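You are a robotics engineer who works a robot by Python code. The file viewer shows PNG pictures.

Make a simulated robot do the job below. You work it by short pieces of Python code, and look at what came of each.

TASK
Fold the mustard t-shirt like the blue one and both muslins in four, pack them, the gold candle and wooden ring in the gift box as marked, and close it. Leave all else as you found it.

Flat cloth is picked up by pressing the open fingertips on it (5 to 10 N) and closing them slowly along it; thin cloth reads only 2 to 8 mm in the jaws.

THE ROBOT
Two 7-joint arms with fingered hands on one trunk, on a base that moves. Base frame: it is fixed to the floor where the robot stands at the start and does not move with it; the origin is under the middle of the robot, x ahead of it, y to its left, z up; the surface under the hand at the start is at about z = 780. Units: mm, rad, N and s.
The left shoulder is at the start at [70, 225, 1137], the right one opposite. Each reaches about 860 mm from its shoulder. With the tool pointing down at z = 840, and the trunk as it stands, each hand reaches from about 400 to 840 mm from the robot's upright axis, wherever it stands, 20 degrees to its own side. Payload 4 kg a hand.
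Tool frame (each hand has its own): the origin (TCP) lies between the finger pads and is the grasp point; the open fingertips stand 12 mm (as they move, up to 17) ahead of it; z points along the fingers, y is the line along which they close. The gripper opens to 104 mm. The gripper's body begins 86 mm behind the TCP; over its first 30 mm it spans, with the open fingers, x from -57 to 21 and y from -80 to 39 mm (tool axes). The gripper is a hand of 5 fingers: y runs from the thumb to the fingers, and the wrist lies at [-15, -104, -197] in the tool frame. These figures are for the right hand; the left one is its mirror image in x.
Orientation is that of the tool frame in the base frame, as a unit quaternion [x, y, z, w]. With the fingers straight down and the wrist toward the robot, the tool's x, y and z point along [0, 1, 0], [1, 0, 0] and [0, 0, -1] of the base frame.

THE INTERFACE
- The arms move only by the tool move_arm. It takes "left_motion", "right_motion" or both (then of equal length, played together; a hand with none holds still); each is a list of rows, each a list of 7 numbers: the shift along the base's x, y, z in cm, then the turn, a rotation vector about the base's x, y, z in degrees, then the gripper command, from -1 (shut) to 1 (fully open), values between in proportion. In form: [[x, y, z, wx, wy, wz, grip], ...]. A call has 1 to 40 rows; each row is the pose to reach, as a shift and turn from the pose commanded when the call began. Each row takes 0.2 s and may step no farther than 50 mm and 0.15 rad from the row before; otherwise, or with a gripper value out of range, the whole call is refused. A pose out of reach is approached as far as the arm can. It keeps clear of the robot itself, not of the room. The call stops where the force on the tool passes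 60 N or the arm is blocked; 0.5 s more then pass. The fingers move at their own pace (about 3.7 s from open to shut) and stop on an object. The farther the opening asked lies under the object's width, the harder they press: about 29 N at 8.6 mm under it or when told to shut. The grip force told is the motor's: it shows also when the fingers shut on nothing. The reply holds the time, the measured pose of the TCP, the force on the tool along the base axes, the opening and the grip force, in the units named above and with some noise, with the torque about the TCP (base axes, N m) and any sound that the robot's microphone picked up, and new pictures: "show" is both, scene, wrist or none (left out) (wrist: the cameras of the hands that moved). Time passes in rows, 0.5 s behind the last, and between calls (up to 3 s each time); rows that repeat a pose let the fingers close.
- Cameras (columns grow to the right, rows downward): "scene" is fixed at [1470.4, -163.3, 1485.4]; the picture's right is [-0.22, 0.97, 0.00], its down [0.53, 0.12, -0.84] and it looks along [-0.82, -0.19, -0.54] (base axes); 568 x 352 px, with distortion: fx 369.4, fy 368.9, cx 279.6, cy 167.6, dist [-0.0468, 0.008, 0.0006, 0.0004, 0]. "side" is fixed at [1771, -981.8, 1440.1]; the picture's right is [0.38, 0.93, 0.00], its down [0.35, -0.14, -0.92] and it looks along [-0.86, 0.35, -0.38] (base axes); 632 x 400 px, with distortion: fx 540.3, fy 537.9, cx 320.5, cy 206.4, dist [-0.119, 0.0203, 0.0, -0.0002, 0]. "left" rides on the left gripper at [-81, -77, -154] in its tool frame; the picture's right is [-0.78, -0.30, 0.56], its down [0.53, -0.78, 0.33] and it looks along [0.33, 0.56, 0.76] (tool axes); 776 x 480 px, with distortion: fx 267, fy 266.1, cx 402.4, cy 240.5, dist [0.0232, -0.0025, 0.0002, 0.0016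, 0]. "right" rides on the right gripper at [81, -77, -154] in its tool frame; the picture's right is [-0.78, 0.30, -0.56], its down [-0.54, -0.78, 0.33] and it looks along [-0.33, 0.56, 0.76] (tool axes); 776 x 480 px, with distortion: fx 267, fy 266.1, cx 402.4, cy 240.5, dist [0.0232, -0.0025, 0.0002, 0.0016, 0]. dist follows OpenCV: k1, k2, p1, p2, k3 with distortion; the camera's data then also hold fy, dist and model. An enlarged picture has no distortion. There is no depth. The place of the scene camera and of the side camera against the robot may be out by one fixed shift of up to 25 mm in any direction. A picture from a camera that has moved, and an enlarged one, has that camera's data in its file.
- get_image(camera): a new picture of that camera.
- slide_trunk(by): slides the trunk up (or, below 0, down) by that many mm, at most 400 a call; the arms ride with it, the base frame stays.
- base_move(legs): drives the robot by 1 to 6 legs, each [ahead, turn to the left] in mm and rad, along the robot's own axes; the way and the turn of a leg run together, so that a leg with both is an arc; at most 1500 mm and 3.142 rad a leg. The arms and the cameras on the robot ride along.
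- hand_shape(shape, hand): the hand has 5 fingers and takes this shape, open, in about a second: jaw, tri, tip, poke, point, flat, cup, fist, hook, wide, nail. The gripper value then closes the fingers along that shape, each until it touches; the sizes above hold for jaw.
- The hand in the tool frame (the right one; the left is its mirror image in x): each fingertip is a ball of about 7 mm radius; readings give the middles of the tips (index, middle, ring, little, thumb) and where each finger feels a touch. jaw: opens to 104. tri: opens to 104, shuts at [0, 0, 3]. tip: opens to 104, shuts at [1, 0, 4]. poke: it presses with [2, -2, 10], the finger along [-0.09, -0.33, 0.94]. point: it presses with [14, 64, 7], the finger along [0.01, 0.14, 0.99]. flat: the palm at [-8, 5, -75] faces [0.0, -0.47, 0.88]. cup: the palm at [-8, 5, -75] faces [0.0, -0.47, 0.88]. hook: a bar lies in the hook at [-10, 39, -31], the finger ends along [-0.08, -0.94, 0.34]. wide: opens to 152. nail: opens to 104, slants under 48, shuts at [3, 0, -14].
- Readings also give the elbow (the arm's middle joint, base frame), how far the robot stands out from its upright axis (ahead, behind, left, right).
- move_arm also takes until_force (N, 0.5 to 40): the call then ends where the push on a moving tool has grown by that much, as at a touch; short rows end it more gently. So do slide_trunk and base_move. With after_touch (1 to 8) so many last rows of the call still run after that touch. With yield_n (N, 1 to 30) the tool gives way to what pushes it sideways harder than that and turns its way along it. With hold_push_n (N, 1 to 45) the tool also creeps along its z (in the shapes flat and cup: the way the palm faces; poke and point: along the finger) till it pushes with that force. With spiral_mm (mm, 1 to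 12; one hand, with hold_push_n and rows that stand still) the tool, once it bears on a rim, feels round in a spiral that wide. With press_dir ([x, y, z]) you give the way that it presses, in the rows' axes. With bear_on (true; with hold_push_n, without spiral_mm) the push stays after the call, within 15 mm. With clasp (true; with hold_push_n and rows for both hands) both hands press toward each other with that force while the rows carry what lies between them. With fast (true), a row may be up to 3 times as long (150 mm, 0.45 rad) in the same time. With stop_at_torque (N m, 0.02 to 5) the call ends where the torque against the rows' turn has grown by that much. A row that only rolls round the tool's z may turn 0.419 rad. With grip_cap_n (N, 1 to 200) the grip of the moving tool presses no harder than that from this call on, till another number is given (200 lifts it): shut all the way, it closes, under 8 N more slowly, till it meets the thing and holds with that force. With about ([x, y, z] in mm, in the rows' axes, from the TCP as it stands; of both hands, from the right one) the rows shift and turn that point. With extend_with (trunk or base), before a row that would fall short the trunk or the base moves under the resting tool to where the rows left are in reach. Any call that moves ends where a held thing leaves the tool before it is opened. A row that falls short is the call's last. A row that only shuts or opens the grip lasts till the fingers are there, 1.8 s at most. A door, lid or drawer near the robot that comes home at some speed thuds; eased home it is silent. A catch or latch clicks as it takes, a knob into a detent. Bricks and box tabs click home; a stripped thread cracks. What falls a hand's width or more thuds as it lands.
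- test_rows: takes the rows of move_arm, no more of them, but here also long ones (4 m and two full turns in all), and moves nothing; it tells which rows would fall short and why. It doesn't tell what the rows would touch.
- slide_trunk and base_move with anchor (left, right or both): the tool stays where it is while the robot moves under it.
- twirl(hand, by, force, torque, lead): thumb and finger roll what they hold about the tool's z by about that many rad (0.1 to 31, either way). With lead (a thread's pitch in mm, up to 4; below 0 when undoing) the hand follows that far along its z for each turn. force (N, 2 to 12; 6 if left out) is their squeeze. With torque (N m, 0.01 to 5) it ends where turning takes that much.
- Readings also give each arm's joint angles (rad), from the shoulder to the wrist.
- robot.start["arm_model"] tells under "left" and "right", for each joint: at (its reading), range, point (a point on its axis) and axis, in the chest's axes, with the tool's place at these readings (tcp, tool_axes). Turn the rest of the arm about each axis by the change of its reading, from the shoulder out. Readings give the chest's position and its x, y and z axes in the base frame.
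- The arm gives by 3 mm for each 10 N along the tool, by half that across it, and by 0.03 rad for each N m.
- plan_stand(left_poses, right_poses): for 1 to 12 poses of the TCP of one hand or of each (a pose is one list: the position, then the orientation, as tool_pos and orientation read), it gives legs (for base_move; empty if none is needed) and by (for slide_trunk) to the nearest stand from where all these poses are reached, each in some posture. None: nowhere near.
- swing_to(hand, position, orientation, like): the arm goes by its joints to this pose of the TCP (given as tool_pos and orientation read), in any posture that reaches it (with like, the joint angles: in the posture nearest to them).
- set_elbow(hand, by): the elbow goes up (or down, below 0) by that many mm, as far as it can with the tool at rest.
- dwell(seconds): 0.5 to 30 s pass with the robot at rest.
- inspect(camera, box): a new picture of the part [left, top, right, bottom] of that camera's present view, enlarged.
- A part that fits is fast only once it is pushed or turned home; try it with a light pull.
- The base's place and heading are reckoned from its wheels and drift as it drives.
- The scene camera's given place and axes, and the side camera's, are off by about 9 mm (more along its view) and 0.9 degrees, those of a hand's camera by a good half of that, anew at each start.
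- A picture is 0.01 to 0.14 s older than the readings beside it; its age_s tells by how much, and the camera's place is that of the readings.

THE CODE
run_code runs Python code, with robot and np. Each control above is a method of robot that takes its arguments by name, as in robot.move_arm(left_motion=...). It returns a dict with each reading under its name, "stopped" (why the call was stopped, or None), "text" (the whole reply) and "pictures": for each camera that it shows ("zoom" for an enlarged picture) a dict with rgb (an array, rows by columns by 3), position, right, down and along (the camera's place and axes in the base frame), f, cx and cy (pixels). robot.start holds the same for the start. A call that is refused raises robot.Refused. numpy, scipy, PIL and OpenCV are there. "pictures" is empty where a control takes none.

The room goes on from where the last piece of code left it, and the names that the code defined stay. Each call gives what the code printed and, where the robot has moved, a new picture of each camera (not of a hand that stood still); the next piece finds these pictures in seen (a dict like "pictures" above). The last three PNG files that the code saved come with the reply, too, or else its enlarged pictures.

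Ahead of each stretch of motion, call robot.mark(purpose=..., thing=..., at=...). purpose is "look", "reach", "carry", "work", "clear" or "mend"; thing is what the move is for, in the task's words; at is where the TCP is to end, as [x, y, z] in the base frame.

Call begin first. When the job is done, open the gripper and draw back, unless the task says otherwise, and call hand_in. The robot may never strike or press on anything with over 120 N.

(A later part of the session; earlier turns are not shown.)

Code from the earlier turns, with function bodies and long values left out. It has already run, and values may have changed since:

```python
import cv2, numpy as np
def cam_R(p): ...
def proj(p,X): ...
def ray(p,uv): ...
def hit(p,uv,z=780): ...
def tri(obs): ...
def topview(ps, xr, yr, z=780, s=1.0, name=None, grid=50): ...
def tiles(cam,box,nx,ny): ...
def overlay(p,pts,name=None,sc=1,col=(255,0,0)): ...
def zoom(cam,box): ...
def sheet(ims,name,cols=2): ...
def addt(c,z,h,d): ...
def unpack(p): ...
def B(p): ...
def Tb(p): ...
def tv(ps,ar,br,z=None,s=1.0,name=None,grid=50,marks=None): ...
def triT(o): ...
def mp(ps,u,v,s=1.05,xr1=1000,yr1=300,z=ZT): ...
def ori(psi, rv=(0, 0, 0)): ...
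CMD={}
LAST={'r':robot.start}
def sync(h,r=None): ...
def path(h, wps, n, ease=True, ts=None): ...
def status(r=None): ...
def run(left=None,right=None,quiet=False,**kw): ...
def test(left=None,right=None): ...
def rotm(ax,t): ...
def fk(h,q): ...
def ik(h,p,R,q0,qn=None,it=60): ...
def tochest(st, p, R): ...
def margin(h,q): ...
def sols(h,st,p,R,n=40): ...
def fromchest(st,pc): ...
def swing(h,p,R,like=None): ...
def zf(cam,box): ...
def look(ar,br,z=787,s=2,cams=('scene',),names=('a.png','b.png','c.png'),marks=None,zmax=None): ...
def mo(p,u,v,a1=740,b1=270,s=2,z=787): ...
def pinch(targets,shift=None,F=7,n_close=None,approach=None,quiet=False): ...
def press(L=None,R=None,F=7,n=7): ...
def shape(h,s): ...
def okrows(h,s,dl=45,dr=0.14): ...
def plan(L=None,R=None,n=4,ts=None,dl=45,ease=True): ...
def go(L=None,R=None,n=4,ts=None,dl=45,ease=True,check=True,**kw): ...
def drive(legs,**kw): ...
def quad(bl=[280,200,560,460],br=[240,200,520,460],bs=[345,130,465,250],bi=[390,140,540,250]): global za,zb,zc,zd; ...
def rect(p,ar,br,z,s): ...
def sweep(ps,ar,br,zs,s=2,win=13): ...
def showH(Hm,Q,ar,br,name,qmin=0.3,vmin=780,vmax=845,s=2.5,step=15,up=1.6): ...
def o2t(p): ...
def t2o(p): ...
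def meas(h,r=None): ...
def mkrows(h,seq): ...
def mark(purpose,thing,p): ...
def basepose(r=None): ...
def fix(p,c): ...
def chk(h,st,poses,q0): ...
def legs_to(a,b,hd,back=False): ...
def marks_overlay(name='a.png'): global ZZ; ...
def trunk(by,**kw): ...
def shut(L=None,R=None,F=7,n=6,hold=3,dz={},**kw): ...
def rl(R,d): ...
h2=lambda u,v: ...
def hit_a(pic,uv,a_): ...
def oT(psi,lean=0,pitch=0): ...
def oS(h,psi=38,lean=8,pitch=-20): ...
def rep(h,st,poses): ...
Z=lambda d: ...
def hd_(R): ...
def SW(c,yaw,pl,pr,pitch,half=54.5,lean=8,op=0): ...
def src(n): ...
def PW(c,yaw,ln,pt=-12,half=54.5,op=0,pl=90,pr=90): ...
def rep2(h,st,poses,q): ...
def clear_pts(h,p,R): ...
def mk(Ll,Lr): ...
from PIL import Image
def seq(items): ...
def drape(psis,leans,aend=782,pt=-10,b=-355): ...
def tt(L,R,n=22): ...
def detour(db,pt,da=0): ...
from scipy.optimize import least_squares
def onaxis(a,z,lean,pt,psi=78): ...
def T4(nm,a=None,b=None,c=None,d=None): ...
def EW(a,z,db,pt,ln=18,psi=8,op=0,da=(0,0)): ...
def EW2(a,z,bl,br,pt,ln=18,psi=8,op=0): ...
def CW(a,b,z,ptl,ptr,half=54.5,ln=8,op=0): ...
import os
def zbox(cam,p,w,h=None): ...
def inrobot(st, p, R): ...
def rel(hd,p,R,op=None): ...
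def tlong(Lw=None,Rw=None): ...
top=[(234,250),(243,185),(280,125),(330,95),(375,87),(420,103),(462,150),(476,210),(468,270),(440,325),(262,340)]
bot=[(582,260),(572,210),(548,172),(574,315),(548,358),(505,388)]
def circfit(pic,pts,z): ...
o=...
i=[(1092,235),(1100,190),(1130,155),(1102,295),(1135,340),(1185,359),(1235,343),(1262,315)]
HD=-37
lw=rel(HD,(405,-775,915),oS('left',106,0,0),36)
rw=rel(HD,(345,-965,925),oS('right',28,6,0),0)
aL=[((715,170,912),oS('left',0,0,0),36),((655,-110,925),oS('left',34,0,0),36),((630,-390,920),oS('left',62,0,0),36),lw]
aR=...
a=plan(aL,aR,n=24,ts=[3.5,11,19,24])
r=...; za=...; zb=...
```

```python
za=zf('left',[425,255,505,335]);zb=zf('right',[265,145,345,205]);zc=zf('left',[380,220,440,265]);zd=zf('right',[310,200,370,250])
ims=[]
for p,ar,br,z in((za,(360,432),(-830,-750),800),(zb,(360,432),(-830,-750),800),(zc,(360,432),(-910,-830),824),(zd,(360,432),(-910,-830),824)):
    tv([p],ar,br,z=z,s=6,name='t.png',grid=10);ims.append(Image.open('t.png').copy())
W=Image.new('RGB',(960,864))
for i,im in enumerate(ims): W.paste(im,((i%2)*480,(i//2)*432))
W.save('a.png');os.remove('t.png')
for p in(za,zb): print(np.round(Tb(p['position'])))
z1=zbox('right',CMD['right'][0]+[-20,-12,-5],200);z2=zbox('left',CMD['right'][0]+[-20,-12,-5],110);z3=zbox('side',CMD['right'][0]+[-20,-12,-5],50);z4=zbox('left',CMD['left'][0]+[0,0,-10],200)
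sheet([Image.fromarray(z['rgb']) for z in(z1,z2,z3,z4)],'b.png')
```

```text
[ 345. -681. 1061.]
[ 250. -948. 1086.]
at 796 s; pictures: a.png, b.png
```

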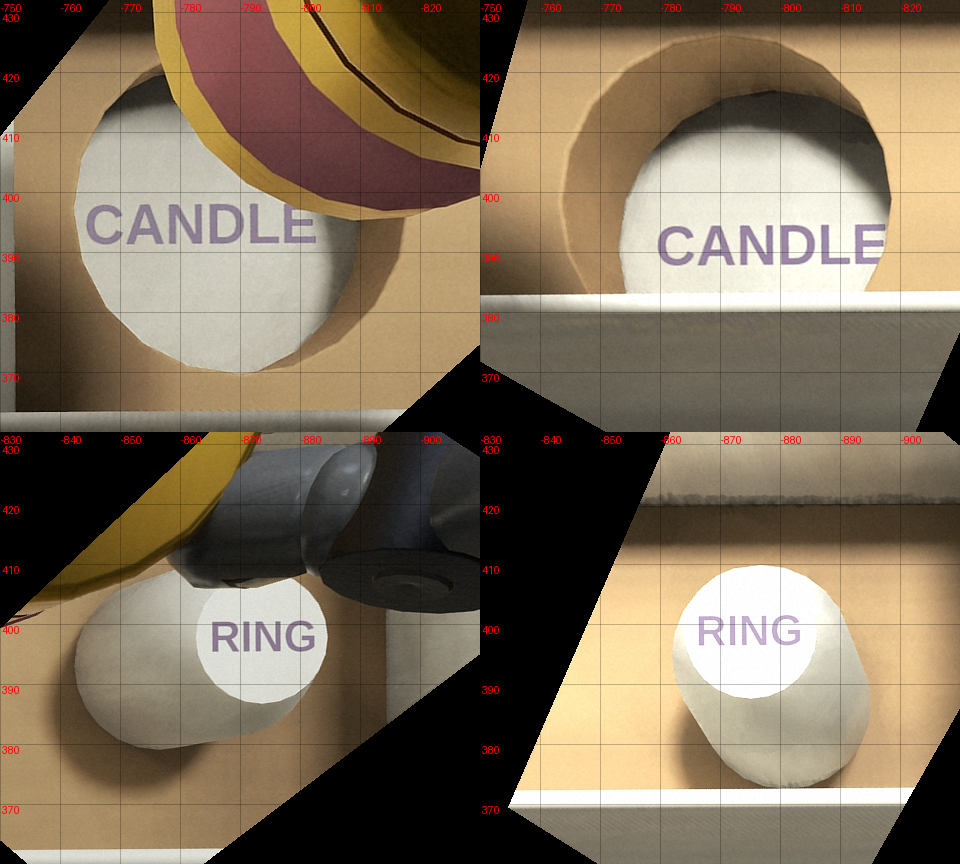

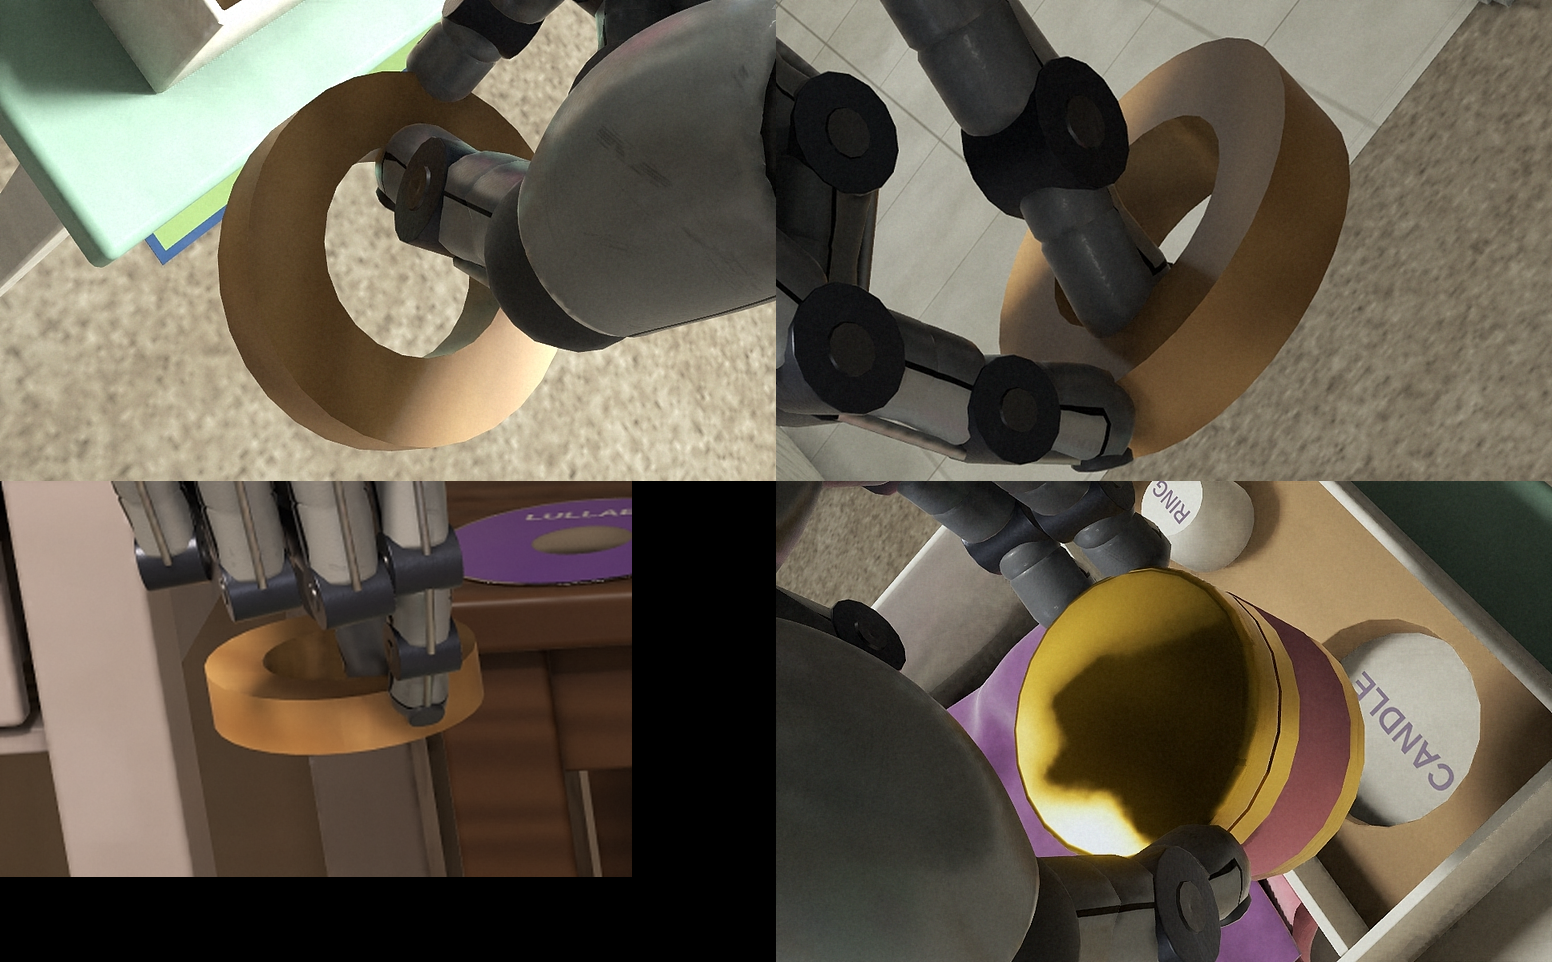

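```python
CB=oS('left',106,0,0)
mark('carry','gold candle',(397.4,-789.1,827))
r=go([((399,-787,885),CB,36),((397.4,-789.1,852),CB,36)],None,n=7,ts=[3.5,7])
r=go([((397.4,-789.1,826),CB,36)],None,n=9,ease=False,until_force=5)
za=zbox('left',(396,-790,815),220);zb=zbox('right',(396,-790,815),130);zc=zbox('scene',(396,-800,820),50);zd=zbox('side',(396,-800,820),60)
sheet([Image.fromarray(z['rgb']) for z in(za,zb,zc,zd)],'a.png')
```

```text
t 798.0 stopped: None
left [ 397.7 -789.1  851.8] y [-0.28 -0.96  0.  ] z [-0. -0. -1.] F [-0.   0.8 -0.7] open 44.6 grip 11.8 err [ 0.3 -0.  -0.2] elb [ 478. -384. 1034.]
right [ 349.5 -963.4  924.6] y [ 0.88  0.48 -0.  ] z [-0.05  0.09 -0.99] F [1.7 0.9 2.1] open 11.4 grip 11.9 err [ 0.6  0.2 -0.1] elb [  31. -854. 1144.]
t 800.2 stopped: None
left [ 397.6 -789.   828.3] y [-0.28 -0.96  0.  ] z [-0. -0. -1.] F [ 0.2 -0.2  2.9] open 44.5 grip 12.2 err [0.2 0.1 2.3] elb [ 478. -384. 1034.]
right [ 349.2 -963.   925.4] y [ 0.88  0.48 -0.  ] z [-0.05  0.09 -0.99] F [1.7 1.  2.1] open 11.4 grip 11.9 err [0.3 0.7 0.7] elb [  31. -854. 1145.]
at 800 s; pictures: scene, left, side, a.png
```

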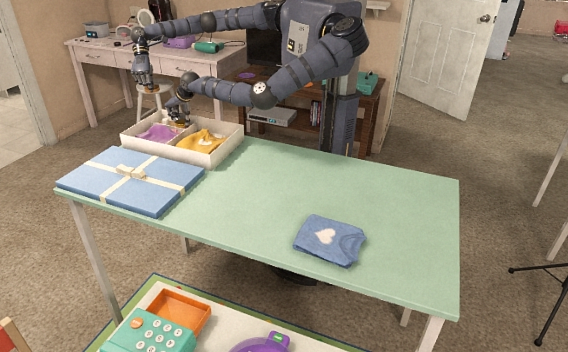

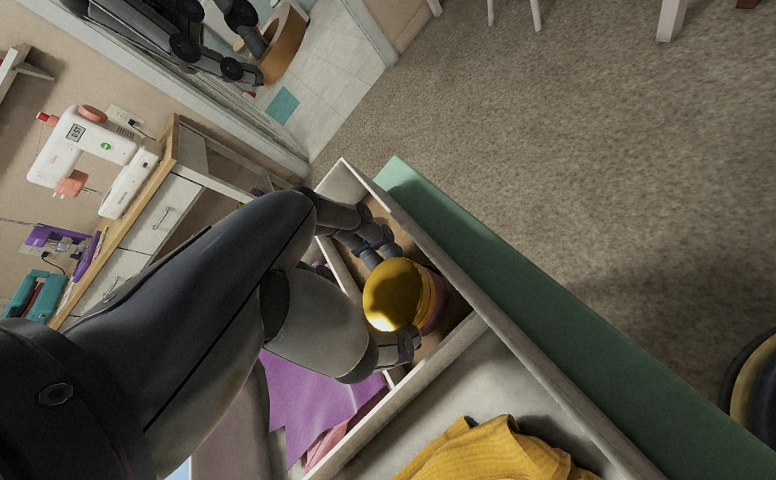

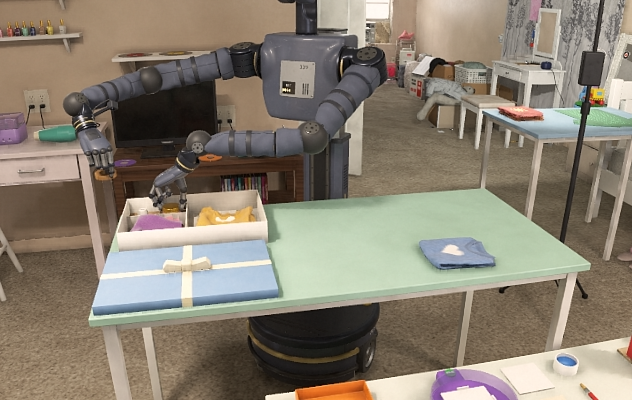

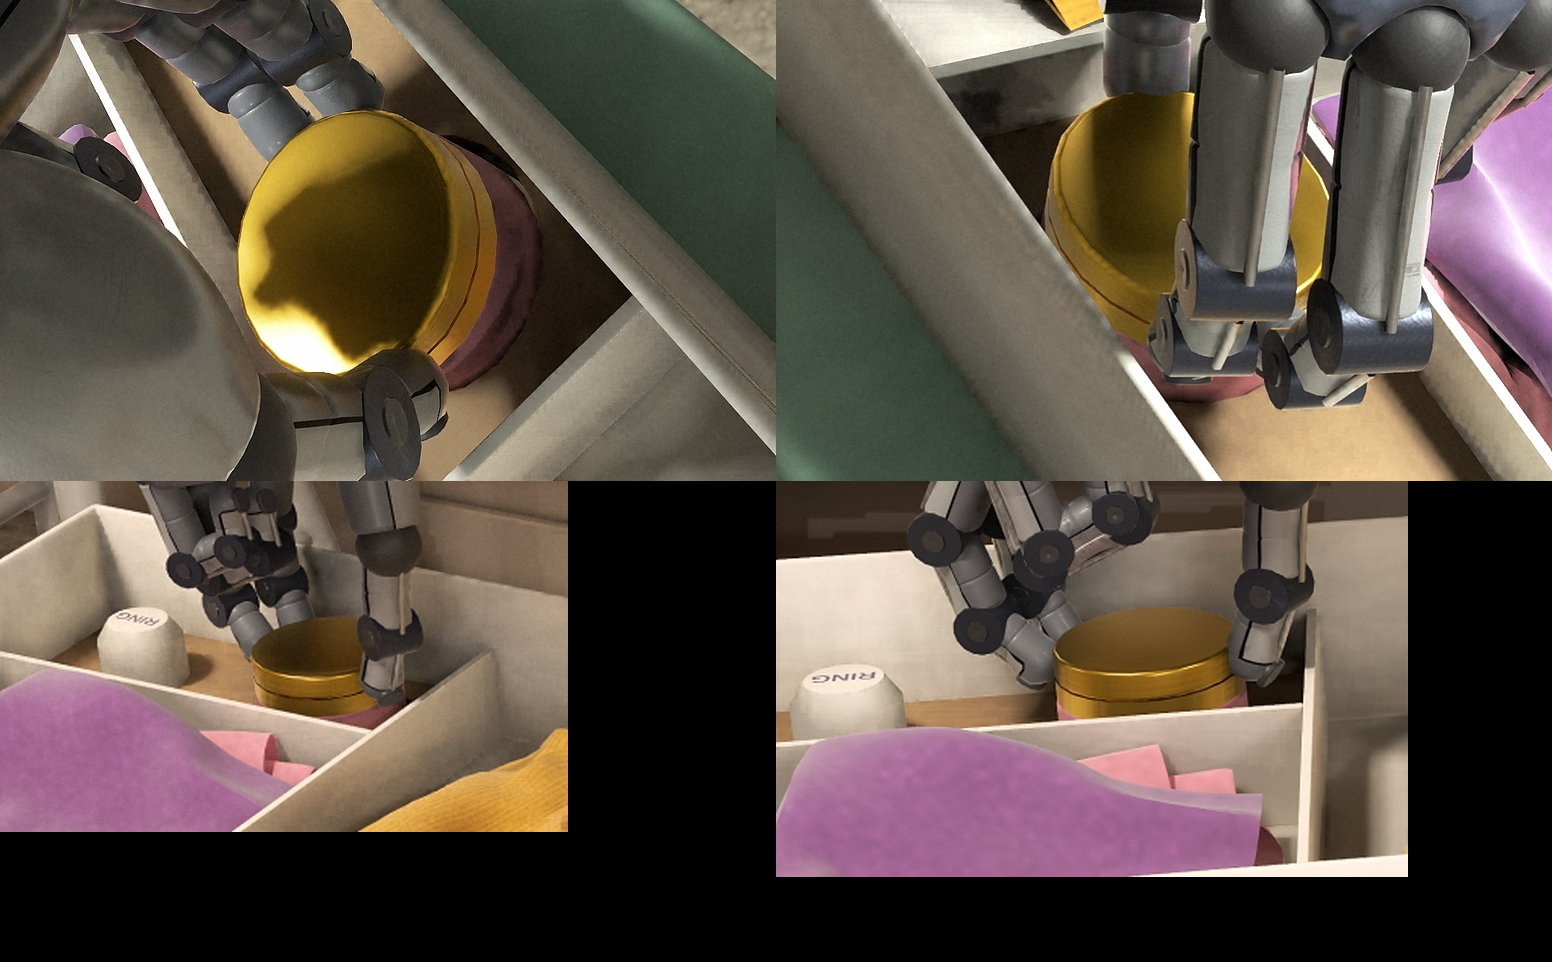

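```python
sync('left');CMD['left'][2]=44
pl=CMD['left'][0];RP=oS('right',28,6,0)
aL=[(pl+[0,-1,0],CB,54),(pl+[0,-1.5,28],CB,56),((425,-735,915),oS('left',102,0,0),56),((520,-610,935),oS('left',92,0,-4),56),((560,-550,938),oS('left',88,0,-6),56)]
aR=[(CMD['right'][0],RP,0),(CMD['right'][0],RP,0),((362,-948,918),RP,0),((410,-878,895),RP,0),((418.9,-861,868),RP,0)]
a=plan(aL,aR,n=18,ts=[2.5,6,10,14.5,18],ease=False);t=test(**a)
if 'every row is in reach' in t['text']:
    mark('carry','wooden ring',(418.9,-861,868))
    r=run(**a)
    zb=zbox('right',(398,-874,840),200);za=zbox('left',(398,-860,840),120);zc=zbox('scene',(398,-850,835),50);zd=zbox('side',(398,-850,835),60)
    sheet([Image.fromarray(z['rgb']) for z in(za,zb,zc,zd)],'a.png')
```

```text
every row is in reach
left fingertips at the last pose, as now bent (base frame): [[447.0, -664.0, 935.0], [465.0, -668.0, 935.0], [486.0, -628.0, 1000.0], [498.0, -628.0, 1006.0], [464.0, -607.0, 930.0]]
right fingertips at the last pose, as now bent (base frame): [[278.0, -913.0, 866.0], [272.0, -932.0, 925.0], [276.0, -950.0, 930.0], [278.0, -962.0, 934.0], [260.0, -920.0, 866.0]]
t 805.1 stopped: None
left [ 559.6 -549.2  935.9] y [ 0.04 -0.99  0.1 ] z [ 0.01 -0.1  -0.99] F [ 0.5 -0.3 -0.1] open 55.2 grip 0.2 err [-0.4  0.8 -2.1] elb [ 487. -192.  934.]
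right [ 418.8 -860.8  868.7] y [0.88 0.47 0.  ] z [-0.05  0.1  -0.99] F [ 1.9 -1.5  2.2] open 10.7 grip 12.2 err [-0.1  0.2  0.7] elb [  53. -847. 1116.]
at 805 s; pictures: scene, right, left, side, a.png
```

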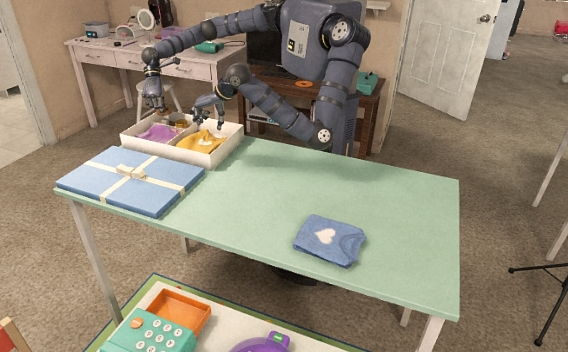

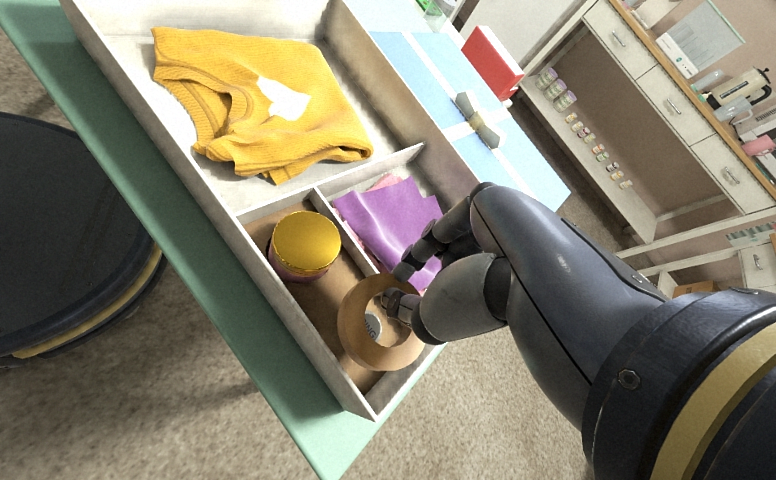

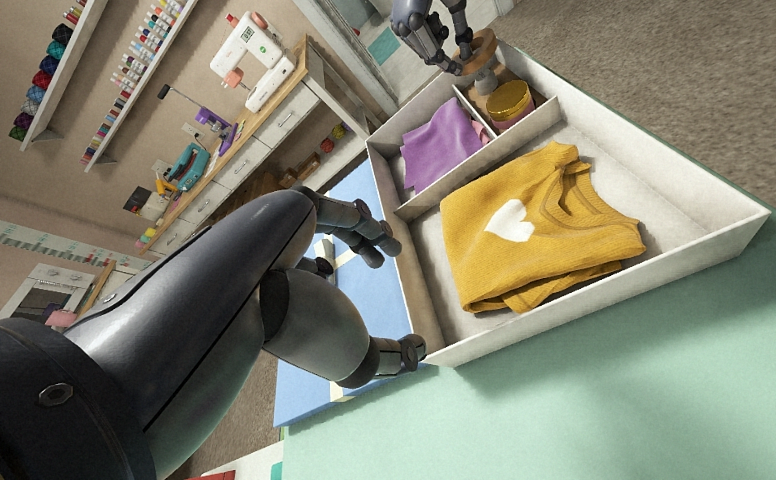

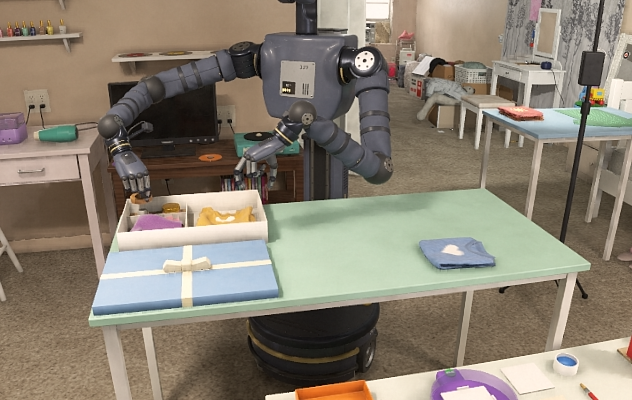

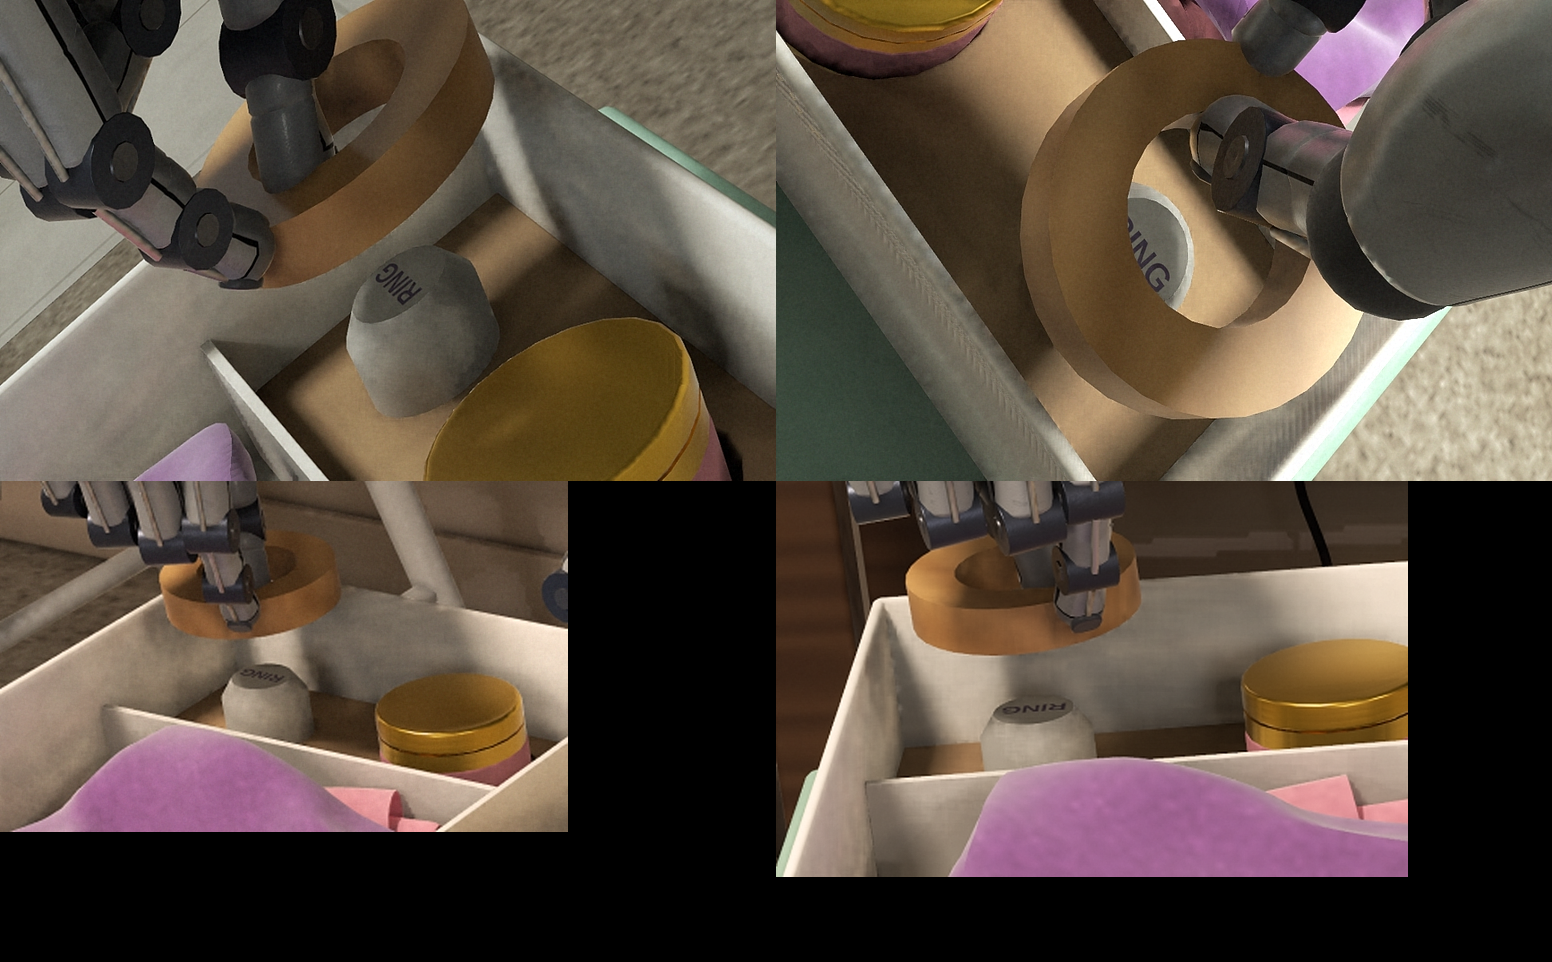

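```python
f=lambda l:[(x-776,y) for x,y in l]
o=f([(1046,220),(1055,150),(1085,95),(1140,52),(1200,39),(1062,300),(1105,370),(1165,410),(1215,418),(1290,398),(1345,345)])
i=f([(1122,215),(1128,170),(1160,128),(1135,268),(1170,310),(1220,328),(1270,315),(1300,280)])
for z in(866,868.5,871): print(z,circfit(zb,o,z),circfit(zb,i,z))
tv([zb],(360,440),(-915,-835),z=824,s=7,name='b.png',grid=10)
LEFTV=fix(robot.get_image(camera='left')['pictures']['left'],'left');RIGHTV=fix(robot.get_image(camera='right')['pictures']['right'],'right')
print('ring ends side',triT([(zc,(160,575-481)),(zd,(906-776,580-481))]))
print('peg',triT([(za,(389,283)),(zc,(258,676-481)),(zd,(1036-776,709-481))]))
```

```text
866 ([398.67, -872.78, 30.96], 0.33) ([398.69, -872.6, 18.05], 0.21)
868.5 ([397.48, -872.34, 30.49], 0.32) ([397.49, -872.17, 17.77], 0.21)
871 ([396.29, -871.9, 30.02], 0.32) ([396.3, -871.73, 17.5], 0.21)
ring ends side (array([ 405.7, -896.1,  868.8]), [array([-1.6, -9.7]), array([ 4.3, 11.8])])
peg (array([ 400. , -866.6,  828.5]), [array([ 3.8, -1.9]), array([-4.4, -0.9]), array([4. , 0.9])])
at 805 s; pictures: b.png
```

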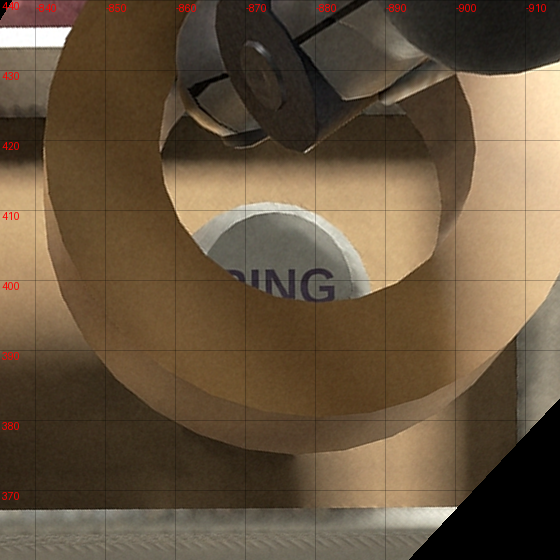

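```python
mark('carry','wooden ring',(420,-863.2,836))
r=go(None,[((420,-863.2,850),RP,0),((420,-863.2,835.5),RP,0)],n=8,ts=[3,8],ease=False,until_force=5)
p=meas('right')[0]
if p[2]<838.5:
    CMD['right'][2]=8
    p=CMD['right'][0]+[0,0,0.5]
    r=run(None,[(p,RP,24),(p,RP,24),(p+[0,0,3],RP,24),(p+[0,0,16],RP,22),(p+[2,1,30],RP,18)])
zb=zbox('right',(398,-874,815),200);za=zbox('left',(398,-860,820),120);zc=zbox('scene',(398,-850,825),50);zd=zbox('side',(398,-850,825),60)
sheet([Image.fromarray(z['rgb']) for z in(za,zb,zc,zd)],'a.png')
```

```text
t 807.2 stopped: None
left [ 560.1 -549.5  935.7] y [ 0.04 -0.99  0.1 ] z [ 0.01 -0.1  -0.99] F [ 0.4 -0.3 -0.1] open 55.2 grip 0.1 err [ 0.1  0.5 -2.3] elb [ 487. -192.  934.]
right [ 420.3 -863.3  835.6] y [0.88 0.47 0.  ] z [-0.05  0.1  -0.99] F [0.5 0.2 1.1] open 9.6 grip 12.2 err [ 0.3 -0.1  0.1] elb [  60. -842. 1100.]
t 809.5 stopped: None
left [ 560.1 -549.4  935.8] y [ 0.04 -0.99  0.1 ] z [ 0.01 -0.1  -0.99] F [ 0.4 -0.3 -0.1] open 55.2 grip 0.1 err [ 0.1  0.6 -2.2] elb [ 487. -192.  934.]
right [ 422.5 -861.6  866.5] y [0.88 0.47 0.  ] z [-0.05  0.1  -0.99] F [ 2.2  1.  -0.5] open 17.4 grip 0.0 err [0.5 0.6 0.5] elb [  57. -846. 1116.]
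at 810 s; pictures: scene, right, side, a.png
```

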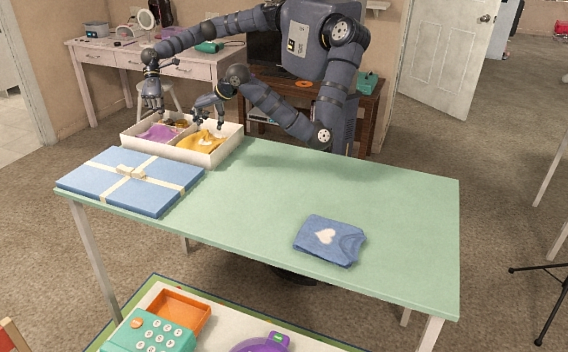

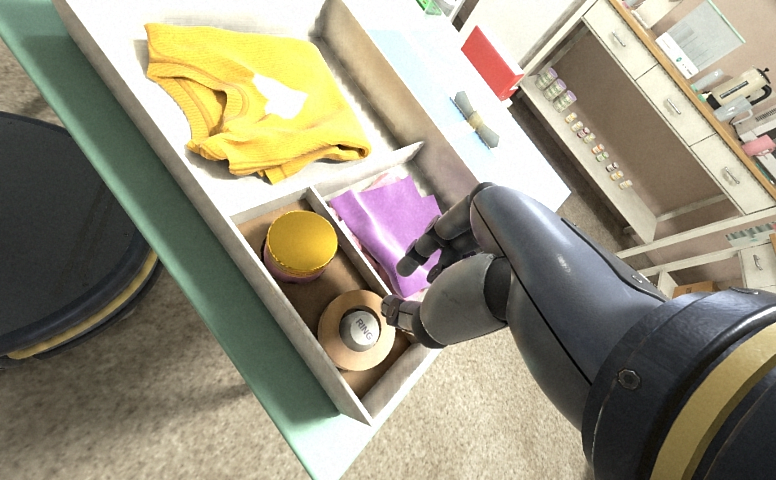

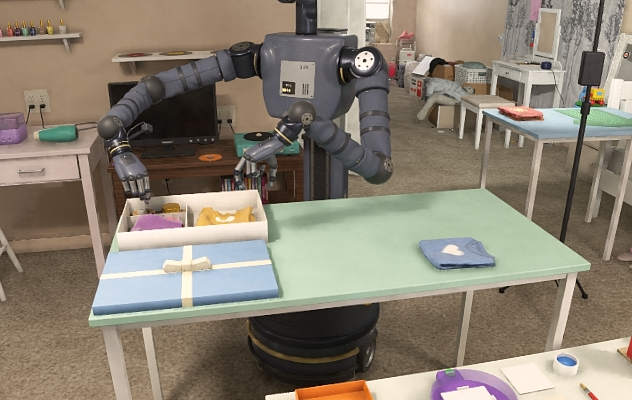

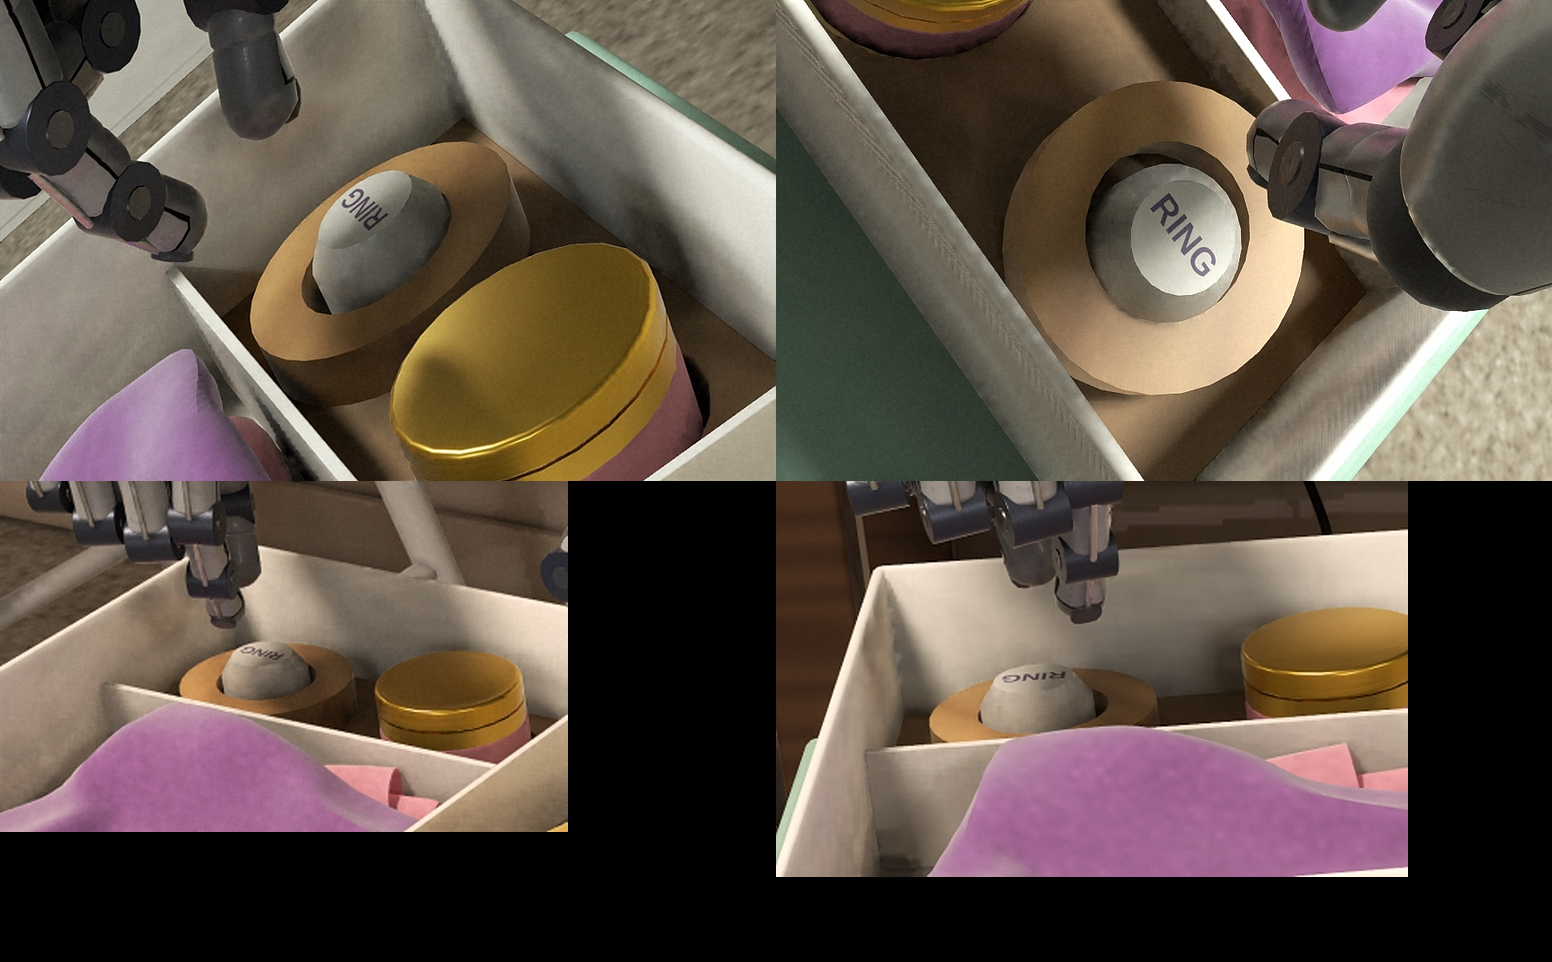

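```python
za=zf('left',[385,85,515,205]);zb=zf('right',[315,155,475,305]);zc=zbox('scene',(505,-830,810),62);zd=zbox('side',(505,-830,815),80)
sheet([Image.fromarray(z['rgb']) for z in(za,zb,zc,zd)],'a.png')
tv([za],(420,610),(-920,-735),z=803,s=3.5,name='b.png',grid=25)
tv([zb],(420,610),(-920,-735),z=803,s=3.5,name='c.png',grid=25)
```

```text
at 810 s; pictures: a.png, b.png, c.png
```

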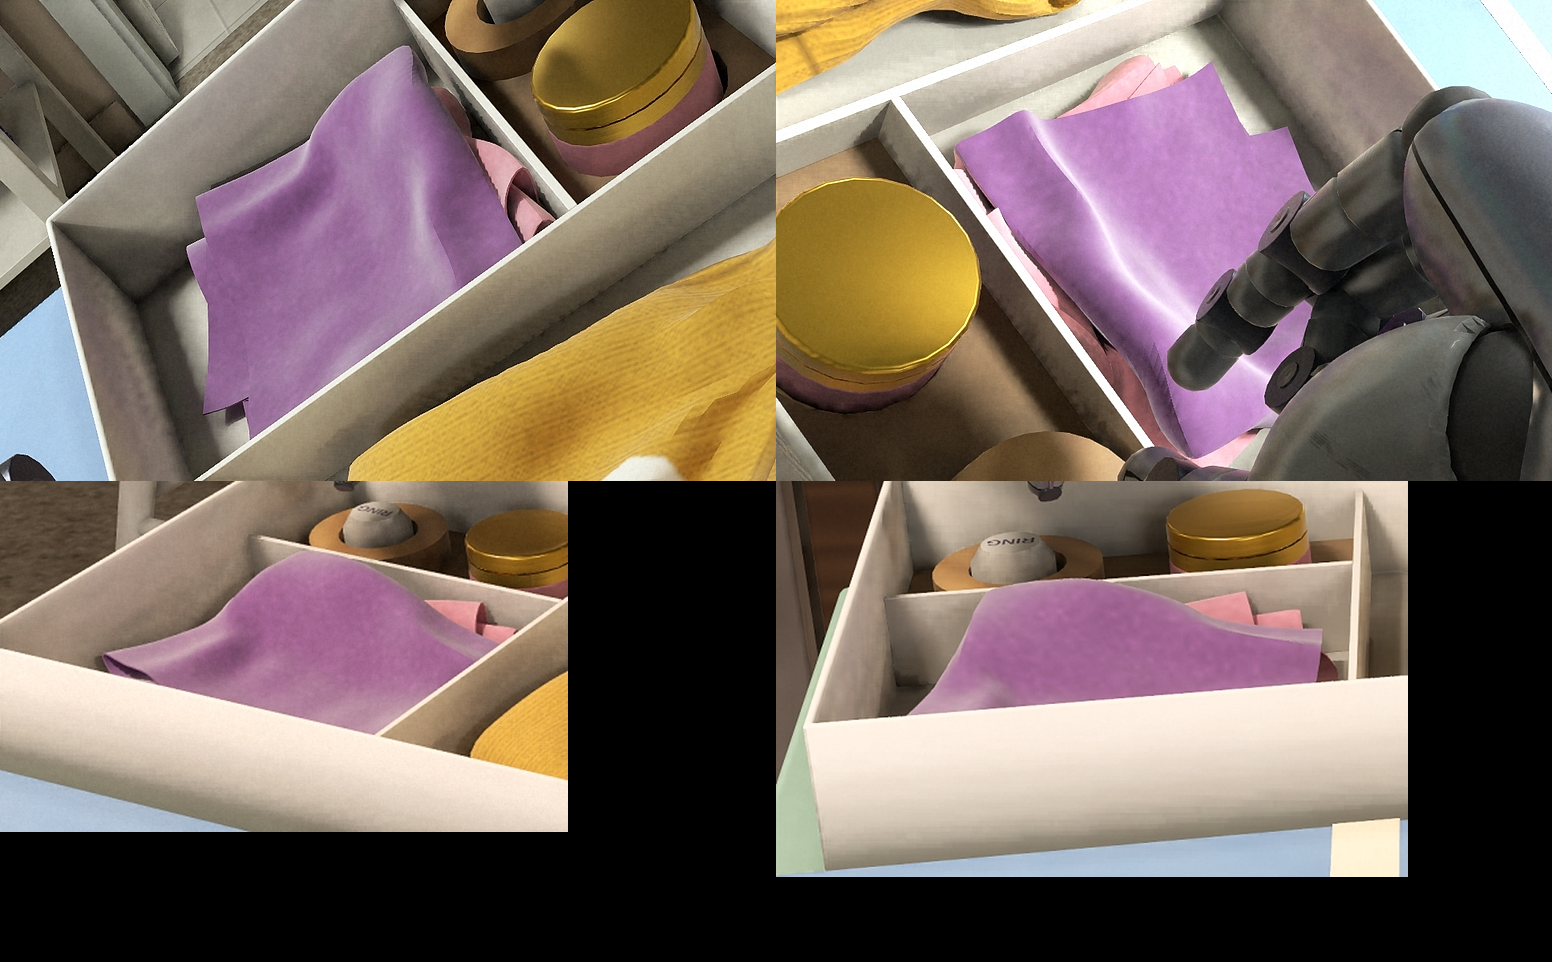

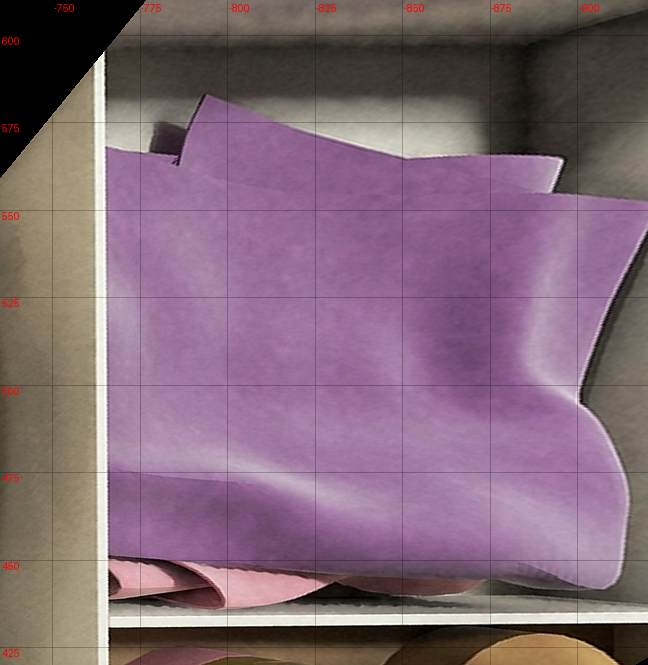

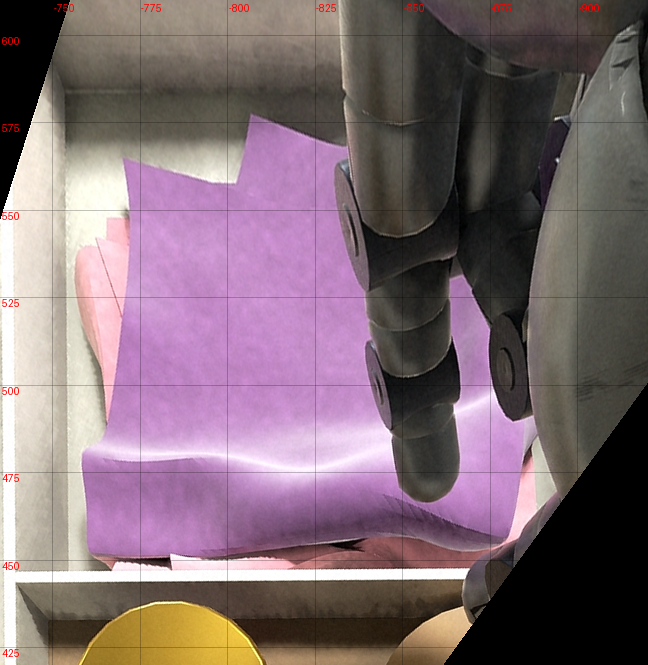

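```python
PP=oS('right',58,6,0)
aR=[((452,-853,858),oS('right',46,6,0),20),((469,-851,830),PP,22),((470,-851,801),PP,22),((470,-851,801),PP,22),((472,-850,830),PP,22),((520,-825,885),oS('right',40,4,-6),26)]
a=plan(None,aR,n=18,ts=[3.5,6,10,11.5,14,18],ease=False);t=test(**a)
if 'every row is in reach' in t['text']:
    mark('work','muslins',(470,-851,801))
    r=run(**a)
    za=zf('left',[385,85,515,205]);zb=zbox('right',(500,-830,800),300);zc=zbox('scene',(505,-830,810),62);zd=zbox('side',(505,-830,815),80)
    sheet([Image.fromarray(z['rgb']) for z in(za,zb,zc,zd)],'a.png')
```

```text
every row is in reach
right fingertips at the last pose, as now bent (base frame): [[389.0, -891.0, 883.0], [374.0, -915.0, 931.0], [379.0, -931.0, 937.0], [383.0, -942.0, 944.0], [362.0, -907.0, 881.0]]
t 813.6 stopped: None
left [ 559.9 -549.3  935.9] y [ 0.04 -0.99  0.1 ] z [ 0.01 -0.1  -0.99] F [ 0.3 -0.5 -0.1] open 55.2 grip 0.1 err [-0.1  0.7 -2.1] elb [ 487. -192.  934.]
right [ 519.9 -825.1  885.8] y [0.76 0.64 0.11] z [ 0.04  0.12 -0.99] F [1.7 0.6 1.5] open 25.4 grip 0.0 err [-0.1 -0.1  0.8] elb [ 155. -819. 1108.]
at 814 s; pictures: scene, right, side, a.png
```

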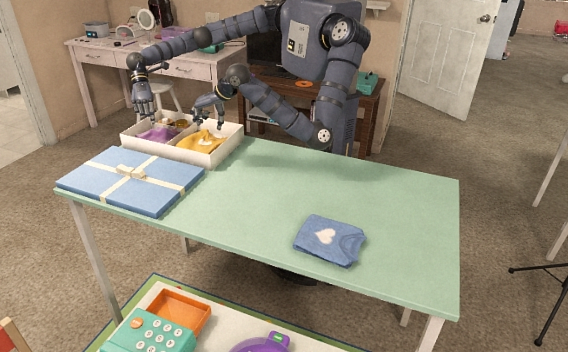

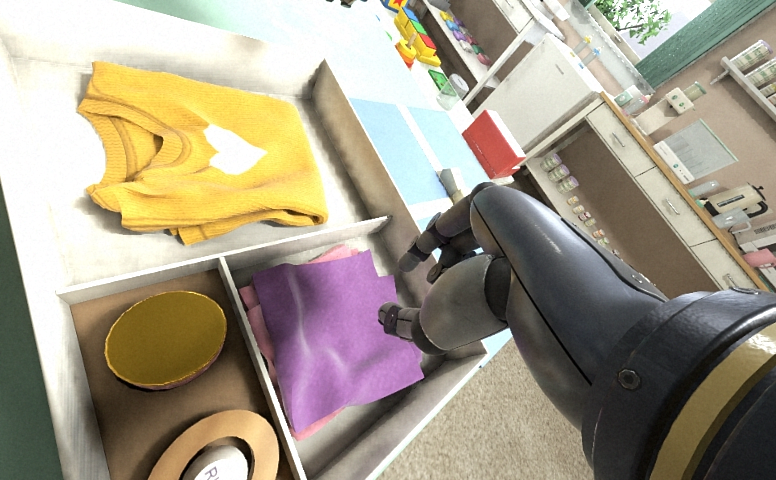

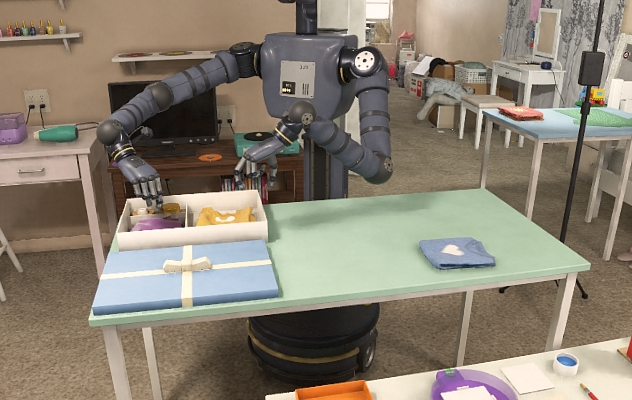

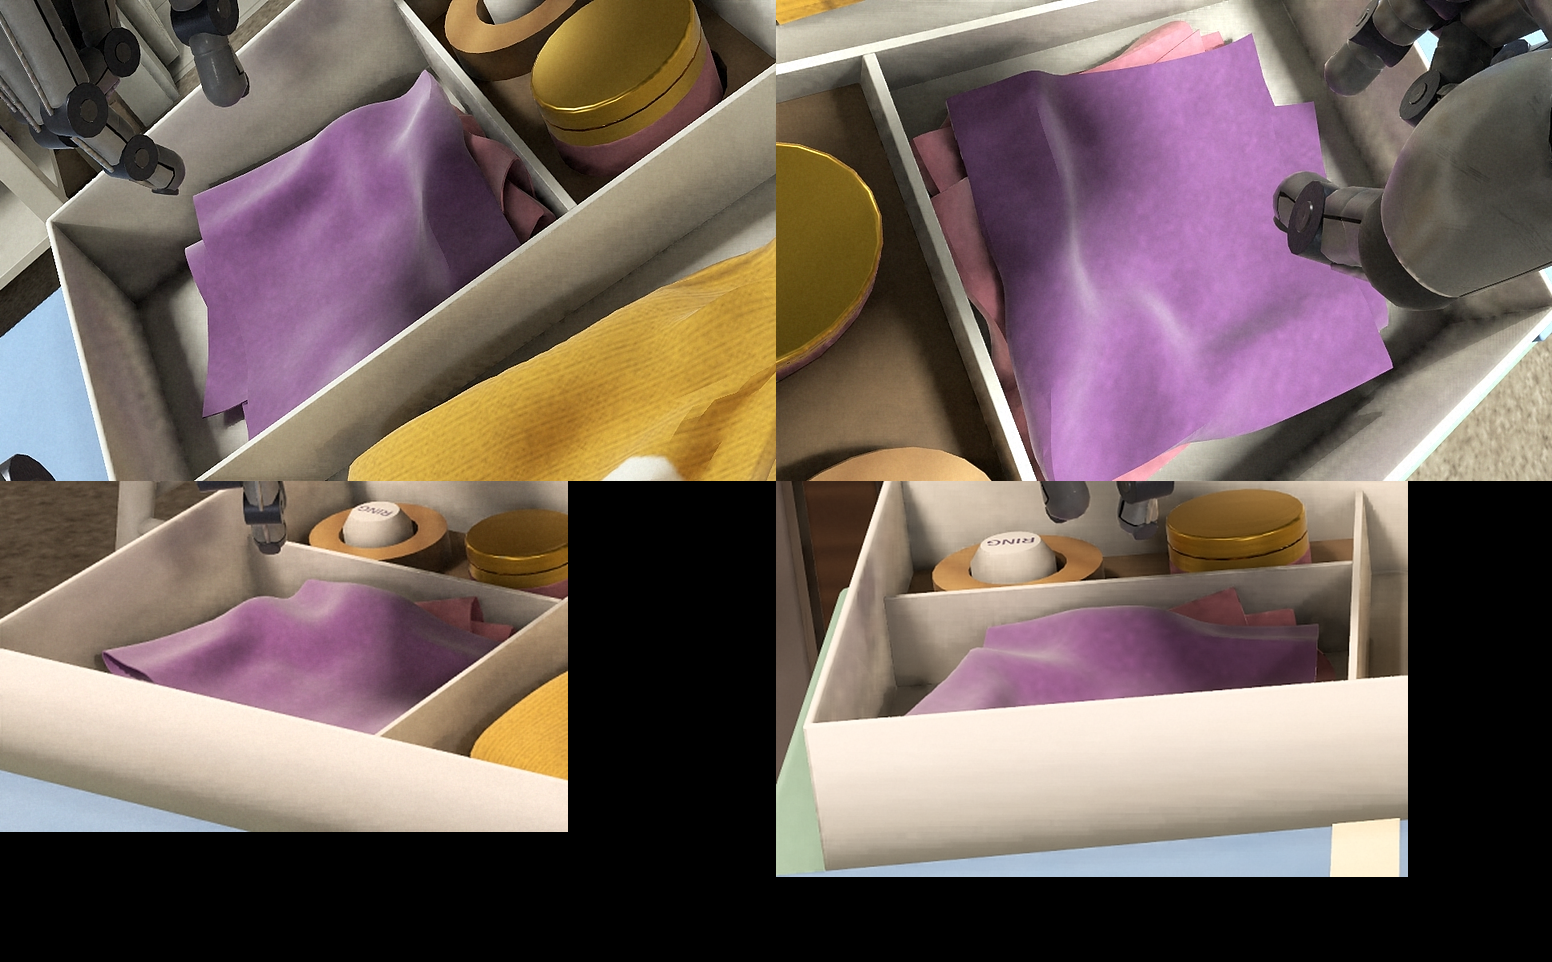

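```python
zl=zf('left',[425,125,665,330]);zr=zf('right',[65,45,345,255])
sheet([Image.fromarray(z['rgb']) for z in(zl,zr)],'a.png')
tv([zl],(350,610),(-750,-520),z=803,s=2.6,name='b.png',grid=25)
tv([zr],(350,610),(-750,-520),z=803,s=2.6,name='c.png',grid=25)
```

```text
at 814 s; pictures: a.png, b.png, c.png
```

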